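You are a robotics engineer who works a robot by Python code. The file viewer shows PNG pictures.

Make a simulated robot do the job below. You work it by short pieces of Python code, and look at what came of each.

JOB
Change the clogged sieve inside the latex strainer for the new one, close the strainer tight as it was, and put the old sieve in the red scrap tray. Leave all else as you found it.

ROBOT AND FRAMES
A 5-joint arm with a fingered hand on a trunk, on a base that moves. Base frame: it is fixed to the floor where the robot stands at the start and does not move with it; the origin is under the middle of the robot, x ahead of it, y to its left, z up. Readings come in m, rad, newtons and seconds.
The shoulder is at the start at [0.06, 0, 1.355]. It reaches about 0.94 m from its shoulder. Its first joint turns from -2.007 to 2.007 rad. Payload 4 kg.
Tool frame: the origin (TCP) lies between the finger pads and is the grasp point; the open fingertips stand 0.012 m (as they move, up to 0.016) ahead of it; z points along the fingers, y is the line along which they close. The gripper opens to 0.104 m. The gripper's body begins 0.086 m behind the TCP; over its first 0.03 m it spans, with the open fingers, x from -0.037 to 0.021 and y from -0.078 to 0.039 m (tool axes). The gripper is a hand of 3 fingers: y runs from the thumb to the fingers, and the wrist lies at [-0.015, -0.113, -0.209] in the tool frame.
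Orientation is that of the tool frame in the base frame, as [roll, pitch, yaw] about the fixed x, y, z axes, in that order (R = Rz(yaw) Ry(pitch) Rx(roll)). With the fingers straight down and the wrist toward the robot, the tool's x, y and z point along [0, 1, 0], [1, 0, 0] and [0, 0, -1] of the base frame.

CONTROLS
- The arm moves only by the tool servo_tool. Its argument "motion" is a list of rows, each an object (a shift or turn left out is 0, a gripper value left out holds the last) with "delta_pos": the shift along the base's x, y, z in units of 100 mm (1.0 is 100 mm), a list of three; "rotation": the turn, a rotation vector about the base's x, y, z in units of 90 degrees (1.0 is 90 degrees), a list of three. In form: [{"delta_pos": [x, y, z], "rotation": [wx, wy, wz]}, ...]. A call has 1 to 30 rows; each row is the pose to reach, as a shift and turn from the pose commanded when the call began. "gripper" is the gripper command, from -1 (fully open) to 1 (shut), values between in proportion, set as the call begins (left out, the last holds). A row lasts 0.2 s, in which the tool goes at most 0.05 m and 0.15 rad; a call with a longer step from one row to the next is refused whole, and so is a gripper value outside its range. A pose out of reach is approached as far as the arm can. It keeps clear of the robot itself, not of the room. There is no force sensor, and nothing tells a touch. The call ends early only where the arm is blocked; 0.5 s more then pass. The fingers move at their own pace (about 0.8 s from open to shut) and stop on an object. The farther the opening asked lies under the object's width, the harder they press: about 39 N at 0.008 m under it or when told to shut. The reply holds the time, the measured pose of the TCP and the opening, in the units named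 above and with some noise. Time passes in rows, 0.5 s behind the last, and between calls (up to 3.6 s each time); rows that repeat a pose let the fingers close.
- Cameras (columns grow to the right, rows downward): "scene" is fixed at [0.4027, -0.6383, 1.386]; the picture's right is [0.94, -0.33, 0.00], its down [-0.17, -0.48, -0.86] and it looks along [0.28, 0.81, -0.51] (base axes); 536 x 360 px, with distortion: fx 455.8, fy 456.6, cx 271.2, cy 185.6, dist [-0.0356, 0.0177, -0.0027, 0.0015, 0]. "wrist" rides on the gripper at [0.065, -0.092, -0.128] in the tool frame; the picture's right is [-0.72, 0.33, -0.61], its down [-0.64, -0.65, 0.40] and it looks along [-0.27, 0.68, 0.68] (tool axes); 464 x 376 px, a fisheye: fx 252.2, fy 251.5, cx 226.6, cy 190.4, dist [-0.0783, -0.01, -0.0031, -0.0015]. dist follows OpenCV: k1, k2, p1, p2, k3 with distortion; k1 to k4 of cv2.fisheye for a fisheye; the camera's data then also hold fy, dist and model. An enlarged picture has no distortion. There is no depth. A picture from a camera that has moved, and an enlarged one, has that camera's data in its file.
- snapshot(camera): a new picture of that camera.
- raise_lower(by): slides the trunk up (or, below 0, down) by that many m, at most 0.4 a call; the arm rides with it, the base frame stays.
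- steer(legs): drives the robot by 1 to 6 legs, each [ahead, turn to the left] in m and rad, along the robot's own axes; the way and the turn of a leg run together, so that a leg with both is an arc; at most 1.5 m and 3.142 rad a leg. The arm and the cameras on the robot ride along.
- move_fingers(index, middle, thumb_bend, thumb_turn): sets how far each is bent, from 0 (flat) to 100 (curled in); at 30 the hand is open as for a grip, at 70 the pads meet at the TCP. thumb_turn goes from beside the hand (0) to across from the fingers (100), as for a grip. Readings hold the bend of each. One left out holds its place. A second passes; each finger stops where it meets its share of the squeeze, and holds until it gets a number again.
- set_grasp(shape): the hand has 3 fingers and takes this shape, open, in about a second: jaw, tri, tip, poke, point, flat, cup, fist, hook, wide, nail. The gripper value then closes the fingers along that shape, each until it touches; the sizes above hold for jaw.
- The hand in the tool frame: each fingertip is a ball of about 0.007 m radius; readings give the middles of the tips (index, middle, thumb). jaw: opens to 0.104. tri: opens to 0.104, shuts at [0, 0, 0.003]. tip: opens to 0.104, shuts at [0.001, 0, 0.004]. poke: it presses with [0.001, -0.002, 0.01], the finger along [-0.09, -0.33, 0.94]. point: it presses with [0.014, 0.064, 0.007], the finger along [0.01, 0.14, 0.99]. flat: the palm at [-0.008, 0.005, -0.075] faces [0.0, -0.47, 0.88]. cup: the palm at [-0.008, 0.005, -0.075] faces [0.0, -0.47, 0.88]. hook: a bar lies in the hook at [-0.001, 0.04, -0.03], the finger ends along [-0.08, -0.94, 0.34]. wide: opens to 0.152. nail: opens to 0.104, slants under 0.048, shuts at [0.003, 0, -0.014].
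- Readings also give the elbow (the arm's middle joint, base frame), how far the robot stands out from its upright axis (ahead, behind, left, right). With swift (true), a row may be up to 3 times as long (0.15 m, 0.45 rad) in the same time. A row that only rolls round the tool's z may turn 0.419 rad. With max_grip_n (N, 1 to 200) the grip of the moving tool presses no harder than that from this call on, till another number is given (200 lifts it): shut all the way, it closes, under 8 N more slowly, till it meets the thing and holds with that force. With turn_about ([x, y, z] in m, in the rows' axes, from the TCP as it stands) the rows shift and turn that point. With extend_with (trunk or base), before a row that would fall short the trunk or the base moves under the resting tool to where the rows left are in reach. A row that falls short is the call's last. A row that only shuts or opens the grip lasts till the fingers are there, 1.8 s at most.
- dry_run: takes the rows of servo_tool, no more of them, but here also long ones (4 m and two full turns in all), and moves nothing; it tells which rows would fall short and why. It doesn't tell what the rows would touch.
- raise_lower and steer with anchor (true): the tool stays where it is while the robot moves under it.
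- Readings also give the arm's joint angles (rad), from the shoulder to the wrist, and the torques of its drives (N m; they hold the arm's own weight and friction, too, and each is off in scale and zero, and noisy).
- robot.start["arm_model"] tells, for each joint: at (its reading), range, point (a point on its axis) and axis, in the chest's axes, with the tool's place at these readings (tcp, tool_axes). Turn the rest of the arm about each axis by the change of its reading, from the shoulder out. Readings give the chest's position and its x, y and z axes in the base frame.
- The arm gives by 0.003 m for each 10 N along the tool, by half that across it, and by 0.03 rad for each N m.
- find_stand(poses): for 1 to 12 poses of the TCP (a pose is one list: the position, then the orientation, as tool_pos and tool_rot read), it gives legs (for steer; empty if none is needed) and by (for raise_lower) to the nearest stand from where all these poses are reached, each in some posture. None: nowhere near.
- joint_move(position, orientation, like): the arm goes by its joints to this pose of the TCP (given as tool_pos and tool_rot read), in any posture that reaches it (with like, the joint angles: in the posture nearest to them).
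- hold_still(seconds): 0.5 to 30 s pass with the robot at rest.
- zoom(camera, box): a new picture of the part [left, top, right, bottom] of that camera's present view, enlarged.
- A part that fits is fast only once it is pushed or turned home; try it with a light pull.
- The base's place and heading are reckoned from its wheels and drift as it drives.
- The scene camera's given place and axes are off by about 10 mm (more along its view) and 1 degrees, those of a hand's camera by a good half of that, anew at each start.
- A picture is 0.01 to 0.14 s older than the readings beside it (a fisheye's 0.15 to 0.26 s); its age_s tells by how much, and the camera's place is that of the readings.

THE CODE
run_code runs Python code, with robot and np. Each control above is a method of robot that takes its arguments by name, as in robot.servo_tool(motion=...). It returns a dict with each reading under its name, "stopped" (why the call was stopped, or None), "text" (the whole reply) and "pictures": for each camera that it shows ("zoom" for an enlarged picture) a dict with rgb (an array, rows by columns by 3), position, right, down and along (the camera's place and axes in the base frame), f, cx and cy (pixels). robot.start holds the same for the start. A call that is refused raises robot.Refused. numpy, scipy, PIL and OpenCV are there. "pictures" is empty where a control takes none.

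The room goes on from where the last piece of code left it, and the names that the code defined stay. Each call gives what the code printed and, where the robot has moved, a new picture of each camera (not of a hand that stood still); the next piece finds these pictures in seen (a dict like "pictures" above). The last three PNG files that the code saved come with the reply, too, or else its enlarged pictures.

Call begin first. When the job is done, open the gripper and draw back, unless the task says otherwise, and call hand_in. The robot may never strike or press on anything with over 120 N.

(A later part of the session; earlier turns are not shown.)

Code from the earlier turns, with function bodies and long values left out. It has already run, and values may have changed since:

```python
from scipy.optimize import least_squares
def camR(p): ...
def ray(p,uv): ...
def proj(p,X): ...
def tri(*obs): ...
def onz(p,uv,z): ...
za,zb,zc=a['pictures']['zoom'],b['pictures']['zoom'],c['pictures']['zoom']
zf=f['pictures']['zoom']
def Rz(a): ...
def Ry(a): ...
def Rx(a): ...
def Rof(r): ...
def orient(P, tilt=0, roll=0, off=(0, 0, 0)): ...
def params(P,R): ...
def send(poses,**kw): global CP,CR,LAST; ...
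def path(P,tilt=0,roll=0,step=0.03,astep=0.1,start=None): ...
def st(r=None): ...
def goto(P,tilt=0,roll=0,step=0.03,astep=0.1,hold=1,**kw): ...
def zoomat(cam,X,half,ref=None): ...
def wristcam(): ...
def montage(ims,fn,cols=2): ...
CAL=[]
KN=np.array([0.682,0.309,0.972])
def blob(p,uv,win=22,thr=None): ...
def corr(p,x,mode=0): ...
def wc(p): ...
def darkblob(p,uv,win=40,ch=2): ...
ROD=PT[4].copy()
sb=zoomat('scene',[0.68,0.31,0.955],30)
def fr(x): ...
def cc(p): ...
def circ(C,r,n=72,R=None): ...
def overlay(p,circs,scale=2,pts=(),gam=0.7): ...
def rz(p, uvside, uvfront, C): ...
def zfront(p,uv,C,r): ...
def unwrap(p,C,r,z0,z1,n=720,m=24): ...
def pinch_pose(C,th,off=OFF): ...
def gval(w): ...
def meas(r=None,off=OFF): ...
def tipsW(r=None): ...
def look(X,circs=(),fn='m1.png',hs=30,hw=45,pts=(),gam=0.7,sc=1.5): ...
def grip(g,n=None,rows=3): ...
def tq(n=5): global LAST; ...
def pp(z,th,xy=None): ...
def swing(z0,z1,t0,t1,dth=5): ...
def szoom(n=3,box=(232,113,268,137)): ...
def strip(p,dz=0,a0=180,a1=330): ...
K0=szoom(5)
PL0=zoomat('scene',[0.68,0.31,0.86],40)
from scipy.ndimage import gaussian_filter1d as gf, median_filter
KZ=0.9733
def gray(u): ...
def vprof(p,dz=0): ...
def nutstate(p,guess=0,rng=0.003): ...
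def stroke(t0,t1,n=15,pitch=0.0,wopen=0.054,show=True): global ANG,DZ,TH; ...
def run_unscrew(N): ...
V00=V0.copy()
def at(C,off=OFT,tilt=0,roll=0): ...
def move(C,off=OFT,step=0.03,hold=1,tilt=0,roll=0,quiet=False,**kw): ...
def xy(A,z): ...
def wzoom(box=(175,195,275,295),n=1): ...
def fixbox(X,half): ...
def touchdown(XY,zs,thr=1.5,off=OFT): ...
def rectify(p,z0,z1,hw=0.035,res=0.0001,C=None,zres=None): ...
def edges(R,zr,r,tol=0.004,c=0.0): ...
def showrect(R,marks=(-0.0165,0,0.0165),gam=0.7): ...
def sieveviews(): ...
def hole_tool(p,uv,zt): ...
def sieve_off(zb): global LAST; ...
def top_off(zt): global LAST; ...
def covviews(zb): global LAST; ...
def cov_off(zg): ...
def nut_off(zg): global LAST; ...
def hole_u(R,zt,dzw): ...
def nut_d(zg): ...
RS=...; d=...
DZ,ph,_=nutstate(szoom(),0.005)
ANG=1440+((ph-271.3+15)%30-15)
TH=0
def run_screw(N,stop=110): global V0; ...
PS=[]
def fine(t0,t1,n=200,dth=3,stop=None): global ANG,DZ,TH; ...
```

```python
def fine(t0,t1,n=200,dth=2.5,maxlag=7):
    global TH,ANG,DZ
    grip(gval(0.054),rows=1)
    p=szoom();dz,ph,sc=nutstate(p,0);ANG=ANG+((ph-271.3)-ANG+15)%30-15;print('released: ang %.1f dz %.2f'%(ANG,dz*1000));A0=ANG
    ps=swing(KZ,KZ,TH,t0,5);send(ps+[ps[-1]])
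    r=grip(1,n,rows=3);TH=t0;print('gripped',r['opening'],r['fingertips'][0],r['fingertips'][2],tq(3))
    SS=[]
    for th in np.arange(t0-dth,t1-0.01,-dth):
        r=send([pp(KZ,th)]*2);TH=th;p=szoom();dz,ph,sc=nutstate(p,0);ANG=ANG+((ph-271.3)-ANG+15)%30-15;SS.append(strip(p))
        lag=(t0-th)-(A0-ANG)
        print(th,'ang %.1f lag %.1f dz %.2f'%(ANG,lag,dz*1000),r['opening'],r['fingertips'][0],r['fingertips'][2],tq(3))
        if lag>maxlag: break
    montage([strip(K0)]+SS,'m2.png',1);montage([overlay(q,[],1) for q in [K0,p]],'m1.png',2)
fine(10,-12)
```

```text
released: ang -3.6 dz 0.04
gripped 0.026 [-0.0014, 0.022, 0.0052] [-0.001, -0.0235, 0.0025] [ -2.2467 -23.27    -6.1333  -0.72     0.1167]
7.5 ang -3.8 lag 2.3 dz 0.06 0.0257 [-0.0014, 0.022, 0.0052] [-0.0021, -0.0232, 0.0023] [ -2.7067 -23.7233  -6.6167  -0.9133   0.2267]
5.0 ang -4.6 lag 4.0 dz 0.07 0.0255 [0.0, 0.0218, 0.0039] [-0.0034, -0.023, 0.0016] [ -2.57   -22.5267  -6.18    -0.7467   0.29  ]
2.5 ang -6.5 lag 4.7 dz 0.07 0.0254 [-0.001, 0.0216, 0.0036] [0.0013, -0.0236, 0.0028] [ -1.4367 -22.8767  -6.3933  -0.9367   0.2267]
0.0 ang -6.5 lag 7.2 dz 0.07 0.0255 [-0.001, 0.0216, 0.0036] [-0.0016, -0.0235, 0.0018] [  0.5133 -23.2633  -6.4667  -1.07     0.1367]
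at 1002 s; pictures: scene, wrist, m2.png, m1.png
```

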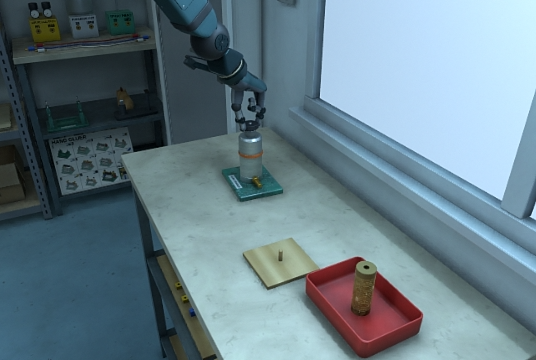

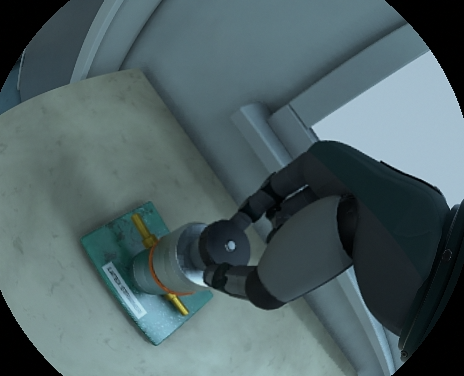

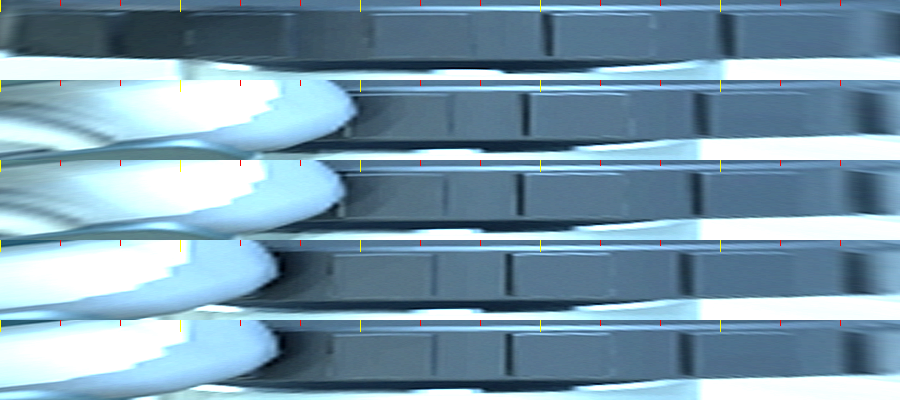

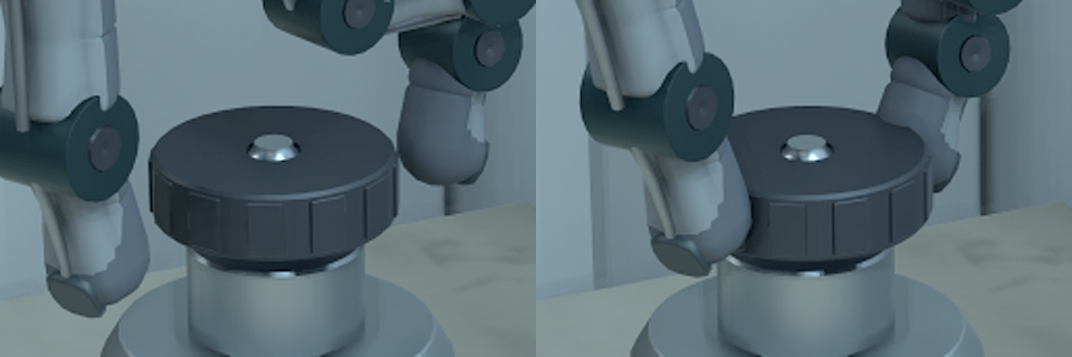

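```python
fine(0,-15,maxlag=8)
```

```text
released: ang -5.8 dz 0.05
gripped 0.0268 [-0.0007, 0.0221, 0.004] [0.0005, -0.0231, 0.003] [ -0.5067 -22.7867  -5.9367  -0.6667   0.0133]
-2.5 ang -5.6 lag 2.7 dz 0.07 0.0264 [-0.0004, 0.0218, 0.0043] [-0.0005, -0.0233, 0.0028] [ -0.36   -23.3133  -6.3933  -0.86     0.03  ]
-5.0 ang -5.6 lag 5.2 dz 0.06 0.0262 [0.0008, 0.0215, 0.0039] [-0.0016, -0.023, 0.0028] [  0.24   -23.0033  -6.17    -0.9      0.0633]
-7.5 ang -7.1 lag 6.2 dz 0.06 0.0256 [-0.0004, 0.0212, 0.0035] [-0.0005, -0.0222, 0.0015] [ -1.3767 -24.5067  -6.7167  -1.0967   0.2533]
-10.0 ang -11.3 lag 4.5 dz 0.07 0.0251 [-0.0004, 0.0212, 0.0035] [-0.0011, -0.0238, 0.0026] [ -1.55   -24.6767  -7.19    -1.24     0.2867]
-12.5 ang -17.3 lag 1.0 dz 0.08 0.0252 [-0.0009, 0.021, 0.0047] [0.002, -0.0235, 0.003] [ -1.57   -25.14    -7.29    -1.3033   0.3333]
-15.0 ang -18.5 lag 2.3 dz 0.08 0.0252 [-0.0009, 0.021, 0.0047] [0.0006, -0.0231, 0.0019] [  0.2067 -25.2033  -7.4433  -1.3967   0.1967]
at 1020 s; pictures: scene, wrist, m2.png, m1.png
```

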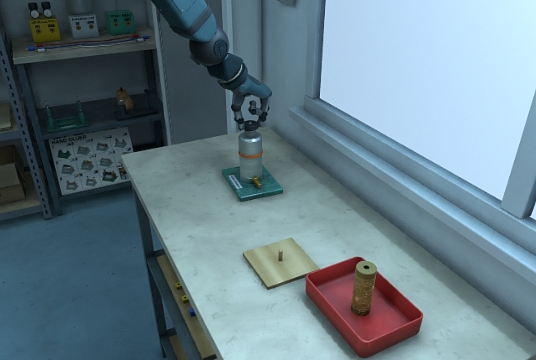

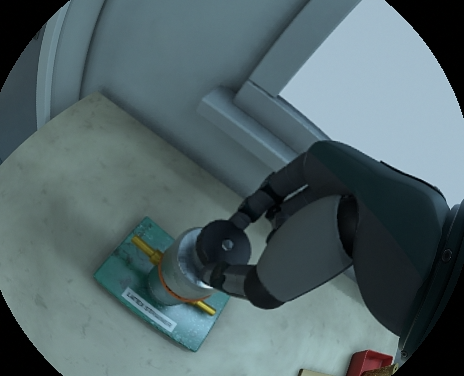

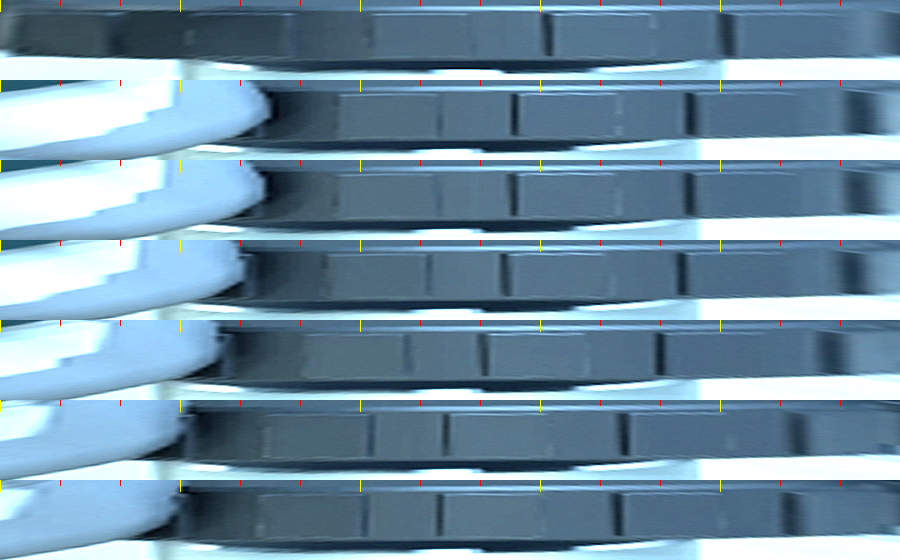

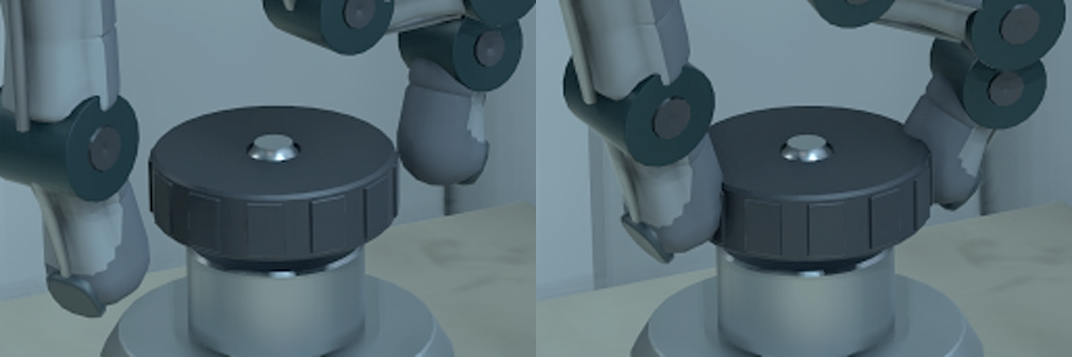

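```python
grip(gval(0.056),rows=3)
ps=swing(KZ,KZ,TH,0,5);send(ps+[ps[-1]]);TH=0
K3=szoom(10);print('same view as K0',nutstate(K3,0))
def edge_y(p,cols,r0,r1):
    g=gray(p['rgb']);out=[]
    for c in cols:
        v=g[r0:r1,c-2:c+3].mean(1);d=np.abs(np.diff(gf(v,0.8)));k=np.argmax(d);k0,k1=max(k-3,0),k+4
        out.append(r0+0.5+(d[k0:k1]*np.arange(k0,k1)).sum()/d[k0:k1].sum())
    return np.array(out)
cols=np.arange(200,350,4)
for nm,p in (('K0',K0),('now',K3)): print(nm,edge_y(p,cols,98,124).mean())
print('px per mm',(proj(cc(K0),ROD)-proj(cc(K0),ROD+[0,0,0.001]))[0])
P,R=pp(KZ+0.07,0);goto(P,step=0.02)
goto([0.54,0.23,1.05]);goto([0.54,0.23,0.96],hold=3);LAST=robot.hold_still(seconds=0.6)
F3=zoomat('wrist',KN,38)
montage([showrect(rectify(p,0.935,0.995,0.03,0.00008),marks=(0,),gam=0.6) for p in (CAL[3]['w'][1],F3)],'m1.png',2)
```

```text
same view as K0 (np.float64(5.291432695316692e-05), np.float64(283.5), np.float64(0.9198654879717323))
K0 108.35322070580935
now 108.70744805925652
px per mm [0.0571 5.9581]
t 1024.4 pos [0.6729, 0.3135, 1.0496] err mm [-0.6  0.1  0.8] rot err [ 0.003  0.001 -0.002] open 0.058 tq [-0.12, -21.52, -0.34, -6.67, 0.04, -0.49, -0.02]
t 1026.1 pos [0.54, 0.231, 1.0508] err mm [0.  1.  0.8] rot err [ 0.002  0.    -0.   ] open 0.058 tq [-0.2, -16.71, -0.13, -3.72, 0.06, -0.54, 0.0]
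t 1027.5 pos [0.5399, 0.2305, 0.961] err mm [-0.1  0.5  1. ] rot err [ 0.001  0.001 -0.   ] open 0.058 tq [-0.42, -18.96, -0.26, -2.85, 0.02, -0.62, -0.02]
at 1028 s; pictures: scene, wrist, m1.png
```

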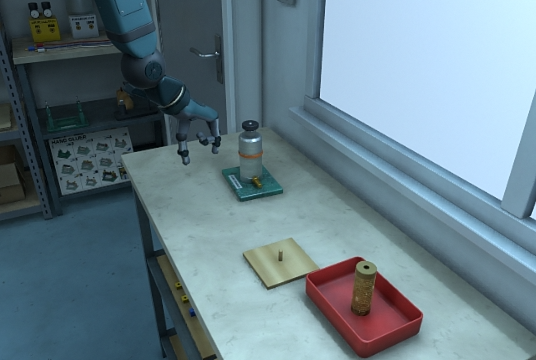

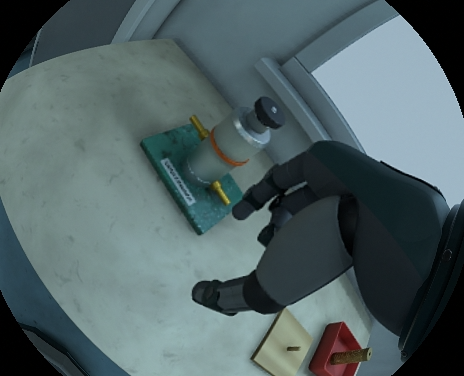

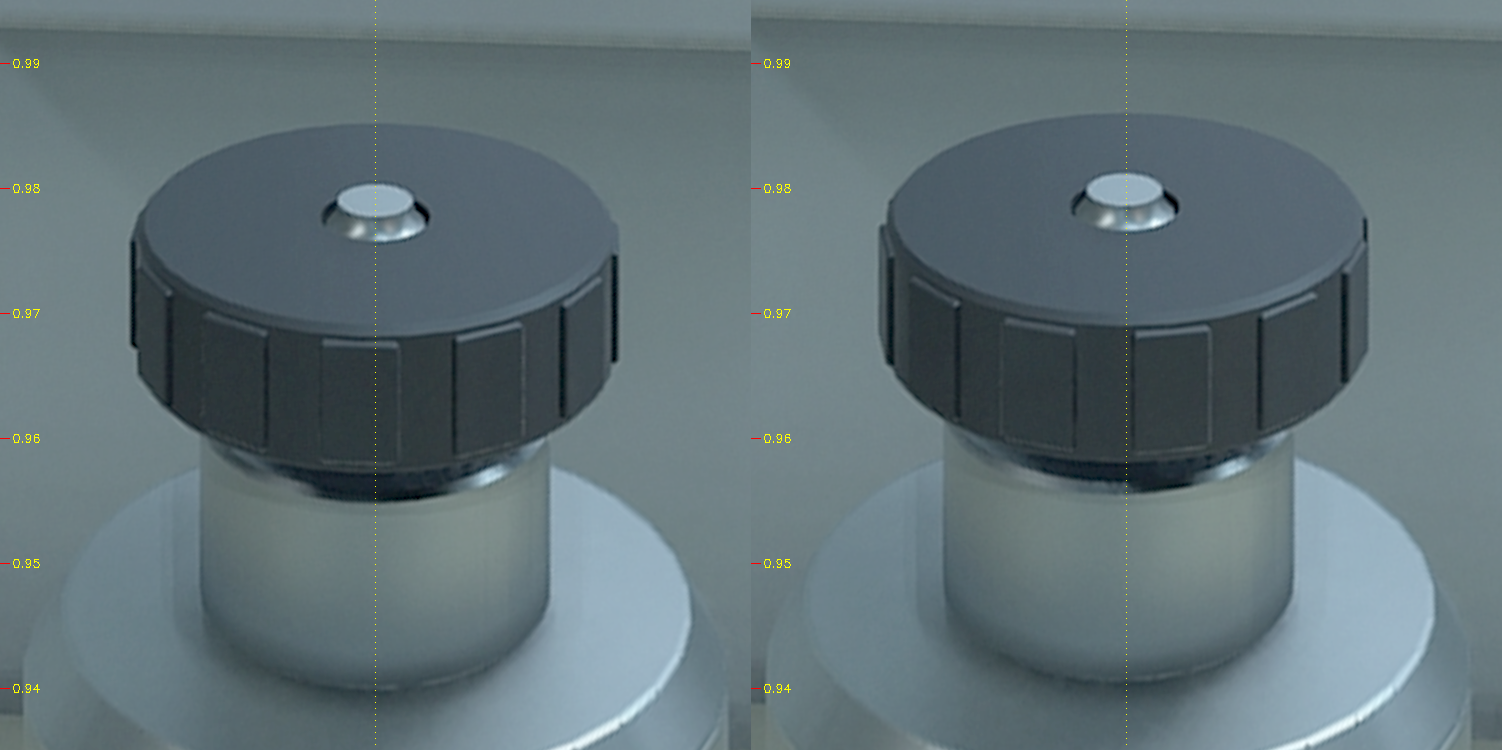

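```python
goto([0.52,0.20,1.06],gripper=-1)
LAST=robot.set_grasp(shape='jaw')
goto([0.50,0.05,1.08],hold=2)
d0=d['pictures']['zoom'] if isinstance(d,dict) else None
def same(p,n=6):
    # recover the box of an earlier scene zoom by matching its intrinsics
    return None
fb=zoomat('scene',[0.68,0.31,0.955],30);print(fb['f'],fb['cx'],fb['cy'],sb['f'],sb['cx'],sb['cy'])
fbs=[zoomat('scene',[0.68,0.31,0.955],30) for i in range(6)];fb['rgb']=np.mean([q['rgb'] for q in fbs],0).round().astype(np.uint8)
def shift(pa,pb,x0,y0,x1,y1):
    A=gray(pa['rgb']).astype(np.float32);B=gray(pb['rgb']).astype(np.float32);Y,X=np.mgrid[y0:y1,x0:x1].astype(np.float32);a=A[y0:y1,x0:x1]
    from scipy.ndimage import map_coordinates as mc
    s=least_squares(lambda x:(mc(B,[Y+x[1],X+x[0]],order=3)*x[2]+x[3]-a).ravel(),[0.01,0.01,1,0],diff_step=None,loss='soft_l1',f_scale=3);return s.x[:2]
ppm=(proj(cc(sb),ROD)-proj(cc(sb),ROD+[0,0,0.001]))[0,1]
for nm,bb in [('far edge',(232,120,316,139)),('near top edge',(236,158,312,169)),('rod tip',(266,137,281,147)),('cover chamfer',(220,238,330,260)),('gasket',(210,325,345,354))]:
    print(nm,'now minus before, mm (right, down)',(shift(sb,fb,*bb)/ppm).round(3))
ppm=5.958
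for nm,bb in [('far edge',(190,100,355,126)),('near top edge',(205,180,345,199)),('rod tip',(257,133,290,150))]:
    print('K0',nm,(shift(K0,K3,*bb)/ppm).round(3))
PL1=zoomat('scene',[0.68,0.31,0.86],40);print('plate px',shift(PL0,PL1,180,200,380,300))
fin=robot.zoom(camera='scene',box=[100,100,536,360])['pictures']['zoom']
montage([sb,fb,zf,fin],'m1.png',2)
```

```text
t 1029.5 pos [0.5206, 0.2021, 1.0606] err mm [0.6 2.1 0.6] rot err [ 0.003 -0.003  0.   ] open 0.0919 tq [0.51, -16.34, -0.18, -3.53, 0.06, -0.72, -0.02]
t 1032.5 pos [0.4997, 0.0501, 1.0812] err mm [-0.3  0.1  1.2] rot err [ 0.    -0.002 -0.001] open 0.095 tq [0.55, -13.33, -0.42, -3.44, 0.05, -0.61, -0.09]
2717.1 397.8 515.4 2717.1 397.8 515.4
far edge now minus before, mm (right, down) [-0.451  0.068]
near top edge now minus before, mm (right, down) [-0.018  0.021]
rod tip now minus before, mm (right, down) [-0.504  0.053]
cover chamfer now minus before, mm (right, down) [-1.005 -0.03 ]
gasket now minus before, mm (right, down) [-0.349  0.254]
K0 far edge [-0.301  0.04 ]
K0 near top edge [-0.001  0.002]
K0 rod tip [-0.445  0.026]
plate px [-0.8378  0.092 ]
at 1037 s; pictures: scene, wrist, m1.png
```

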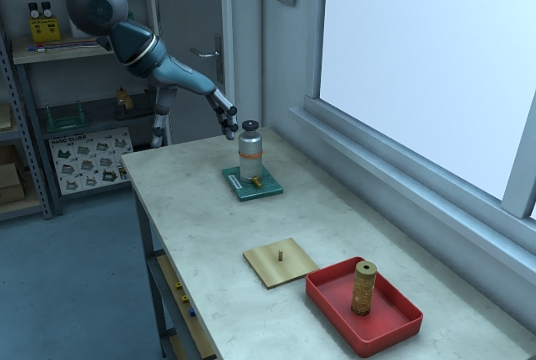

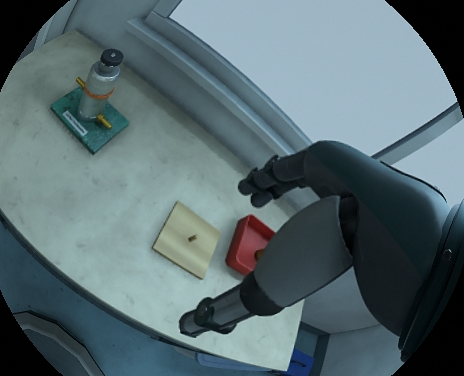

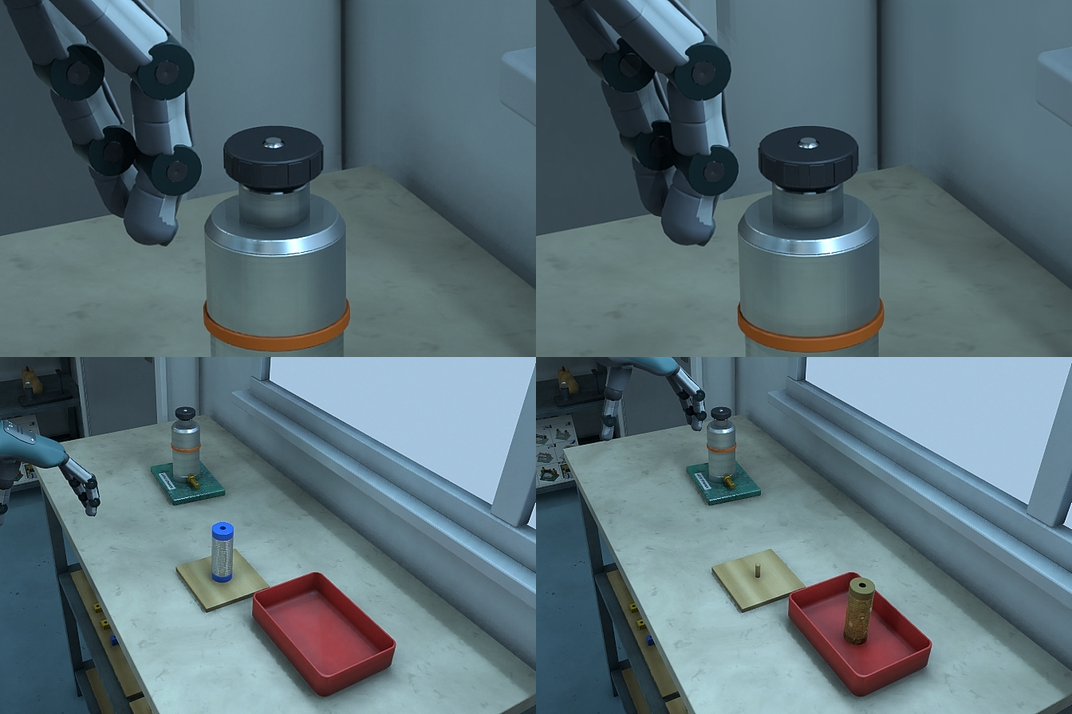

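```python
ROD[:2]+=-0.00045*RS[3]
LAST=robot.set_grasp(shape='tip')
goto([0.58,0.22,1.06],gripper=gval(0.058))
P,R=pp(KZ+0.07,0);goto(P)
P,R=pp(KZ+0.015,0);goto(P,step=0.015)
P,R=pp(KZ,0);goto(P,step=0.006);TH=0
fine(5,-15,maxlag=9)
```

```text
t 1041.8 pos [0.5817, 0.2204, 1.0614] err mm [1.7 0.4 1.4] rot err [ 0.002 -0.004  0.001] open 0.0565 tq [-0.38, -17.64, -0.28, -3.98, 0.06, -0.68, 0.05]
t 1043.4 pos [0.6736, 0.3131, 1.0493] err mm [ 0.5 -0.5  0.5] rot err [-0.002  0.004 -0.001] open 0.0566 tq [-0.55, -22.03, -0.39, -5.54, 0.09, -0.64, -0.01]
t 1044.6 pos [0.6728, 0.3141, 0.995] err mm [-0.3  0.5  1.2] rot err [-0.001  0.002 -0.001] open 0.0566 tq [0.13, -23.19, -0.06, -5.6, 0.05, -0.67, 0.0]
t 1045.9 pos [0.6731, 0.3146, 0.9802] err mm [-0.   1.   1.4] rot err [-0.001  0.002 -0.001] open 0.0566 tq [-0.63, -22.37, -0.61, -5.98, 0.04, -0.55, -0.06]
released: ang -16.3 dz -0.05
gripped 0.0261 [0.0016, 0.0225, 0.0043] [-0.0012, -0.0221, 0.0036] [  0.4533 -24.6867  -7.2067  -1.3267   0.06  ]
2.5 ang -16.6 lag 2.2 dz -0.02 0.0258 [0.0016, 0.0225, 0.0043] [-0.0012, -0.0221, 0.0036] [ -0.3467 -24.35    -6.5533  -0.9533   0.1833]
0.0 ang -18.6 lag 2.7 dz -0.02 0.0258 [-0.0005, 0.0218, 0.0041] [-0.0012, -0.0221, 0.0036] [ -0.9567 -24.85    -7.57    -1.24     0.2733]
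-2.5 ang -22.3 lag 1.5 dz -0.03 0.0258 [-0.0005, 0.0218, 0.0041] [-0.0008, -0.0231, 0.004] [ -1.7367 -24.3967  -6.9567  -1.0633   0.31  ]
-5.0 ang -25.0 lag 1.3 dz -0.03 0.0258 [-0.0005, 0.0218, 0.0041] [-0.0008, -0.0231, 0.004] [ -1.43   -24.4267  -6.89    -1.0367   0.3567]
-7.5 ang -26.6 lag 2.2 dz -0.03 0.0258 [-0.0005, 0.0218, 0.0041] [-0.0018, -0.0224, 0.0032] [ -1.6033 -24.6967  -7.0933  -1.17     0.38  ]
-10.0 ang -31.6 lag -0.3 dz -0.03 0.0261 [-0.0011, 0.0217, 0.0037] [0.0017, -0.0231, 0.0036] [ -1.6833 -24.67    -6.9667  -1.2067   0.2933]
-12.5 ang -31.6 lag 2.2 dz -0.04 0.0261 [-0.0011, 0.0217, 0.0037] [-0.0008, -0.0222, 0.0035] [  0.8567 -24.7933  -6.9667  -1.21     0.2333]
-15.0 ang -33.5 lag 2.8 dz -0.03 0.0261 [-0.0011, 0.0217, 0.0037] [-0.0008, -0.0222, 0.0035] [  0.6767 -24.3767  -6.9367  -1.24     0.2133]
at 1068 s; pictures: scene, wrist, m2.png, m1.png
```

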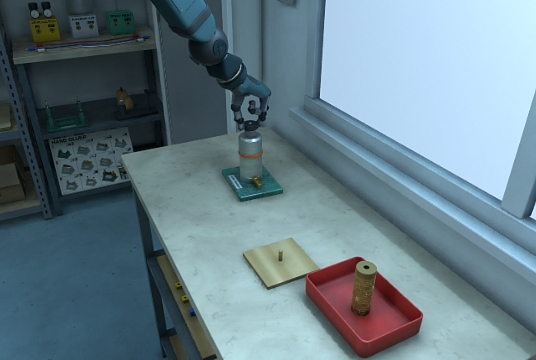

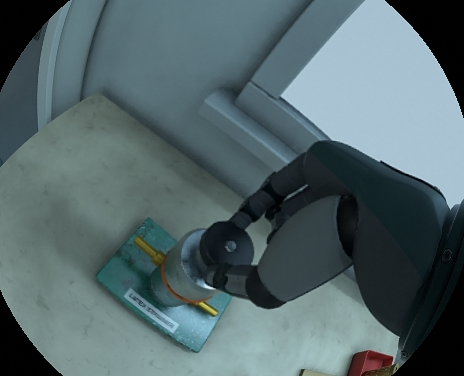

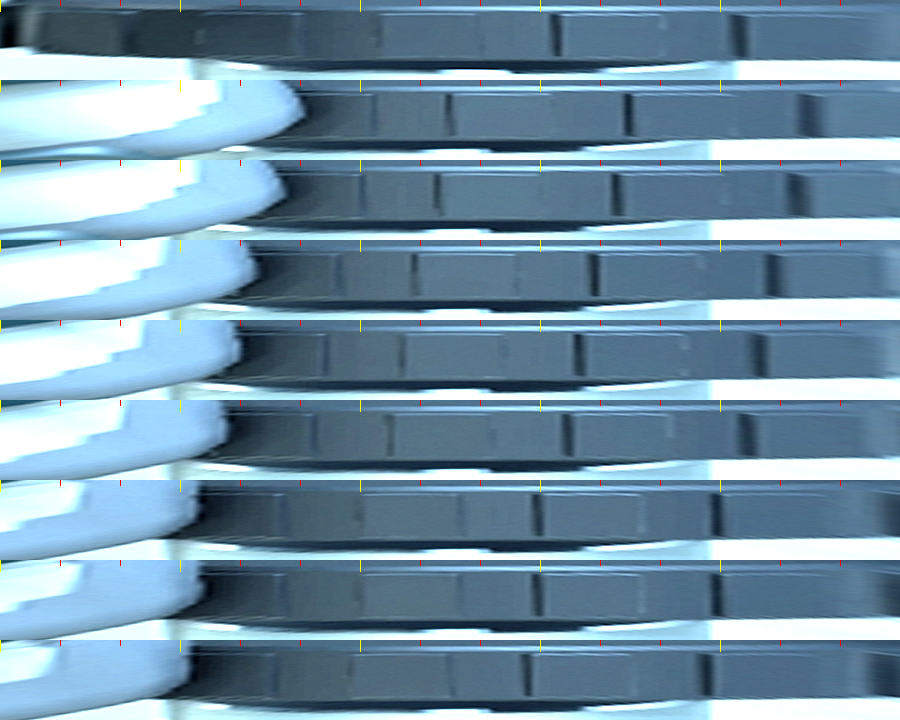

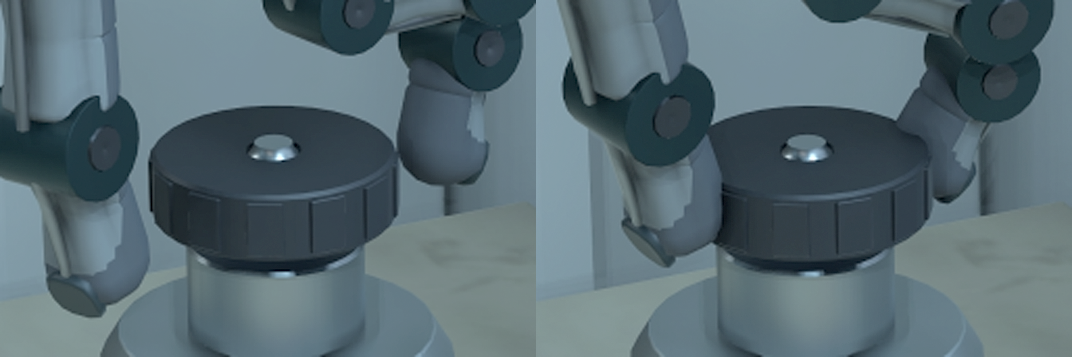

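```python
grip(gval(0.058),rows=3)
ps=swing(KZ,KZ,TH,0,5);send(ps+[ps[-1]]);TH=0
K4=szoom(10)
for nm,bb in [('far edge',(190,100,355,126)),('near top edge',(205,180,345,199)),('rod tip',(257,133,290,150))]:
    print('K0',nm,(shift(K0,K4,*bb)/5.958).round(3))
P,R=pp(KZ+0.08,0);goto(P,step=0.02)
goto([0.55,0.22,1.07],gripper=-1)
LAST=robot.set_grasp(shape='jaw')
goto([0.42,0.04,1.03],hold=2,gripper=-1)
LAST=robot.hold_still(seconds=3)
fa=robot.zoom(camera='scene',box=[205,110,305,210])['pictures']['zoom']
fin=robot.zoom(camera='scene',box=[100,100,536,360])['pictures']['zoom']
print(LAST['opening'],nutstate(szoom(),0))
montage([za,fa,zf,fin],'m1.png',2)
```

```text
K0 far edge [-0.261  0.056]
K0 near top edge [0.001 0.003]
K0 rod tip [-0.454  0.019]
t 1071.8 pos [0.6733, 0.3135, 1.0592] err mm [ 0.2 -0.1  0.4] rot err [ 0.     0.002 -0.003] open 0.0583 tq [0.13, -21.95, -0.81, -5.92, 0.06, -0.51, 0.01]
t 1073.5 pos [0.5502, 0.221, 1.0703] err mm [0.2 1.  0.3] rot err [ 0.001 -0.002  0.002] open 0.0954 tq [-0.23, -16.25, -0.24, -4.26, 0.03, -0.49, -0.03]
t 1077.0 pos [0.4193, 0.0408, 1.032] err mm [-0.7  0.8  2. ] rot err [ 0.001 -0.004  0.   ] open 0.0958 tq [0.14, -12.38, -0.14, -0.58, 0.06, -0.62, -0.01]
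0.0958 (np.float64(-6.110419453696526e-05), np.float64(268.6666666666667), np.float64(0.9143235692152971))
at 1080 s; pictures: scene, wrist, m1.png
```

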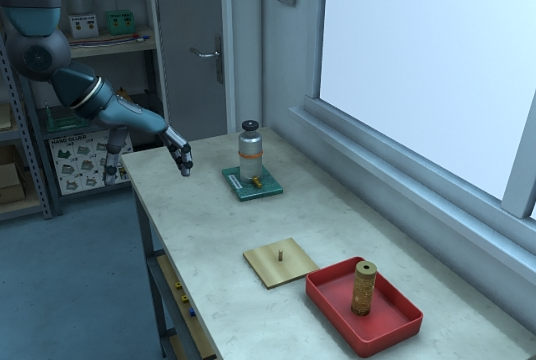

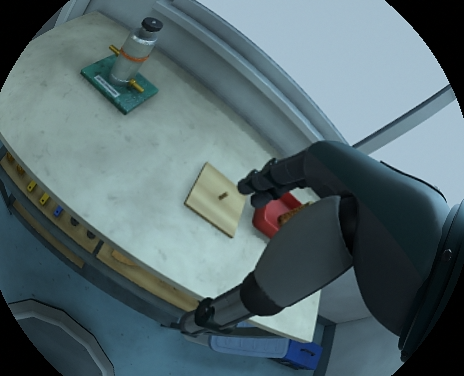

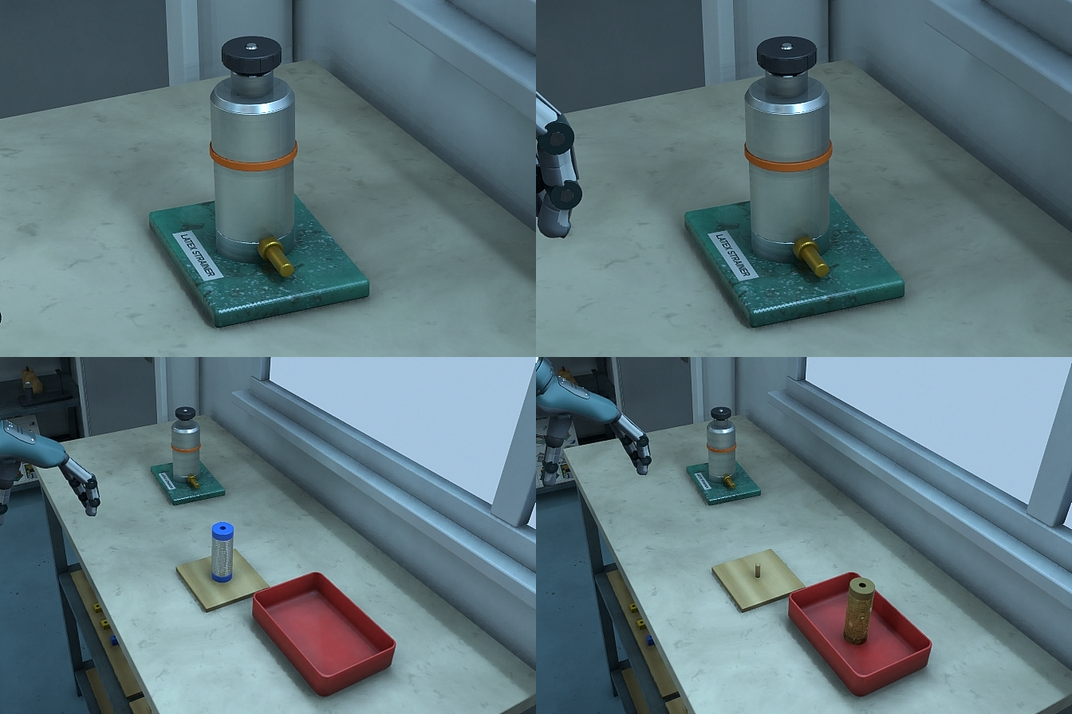

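Request:
hand_in()

```text
Handed in.
```

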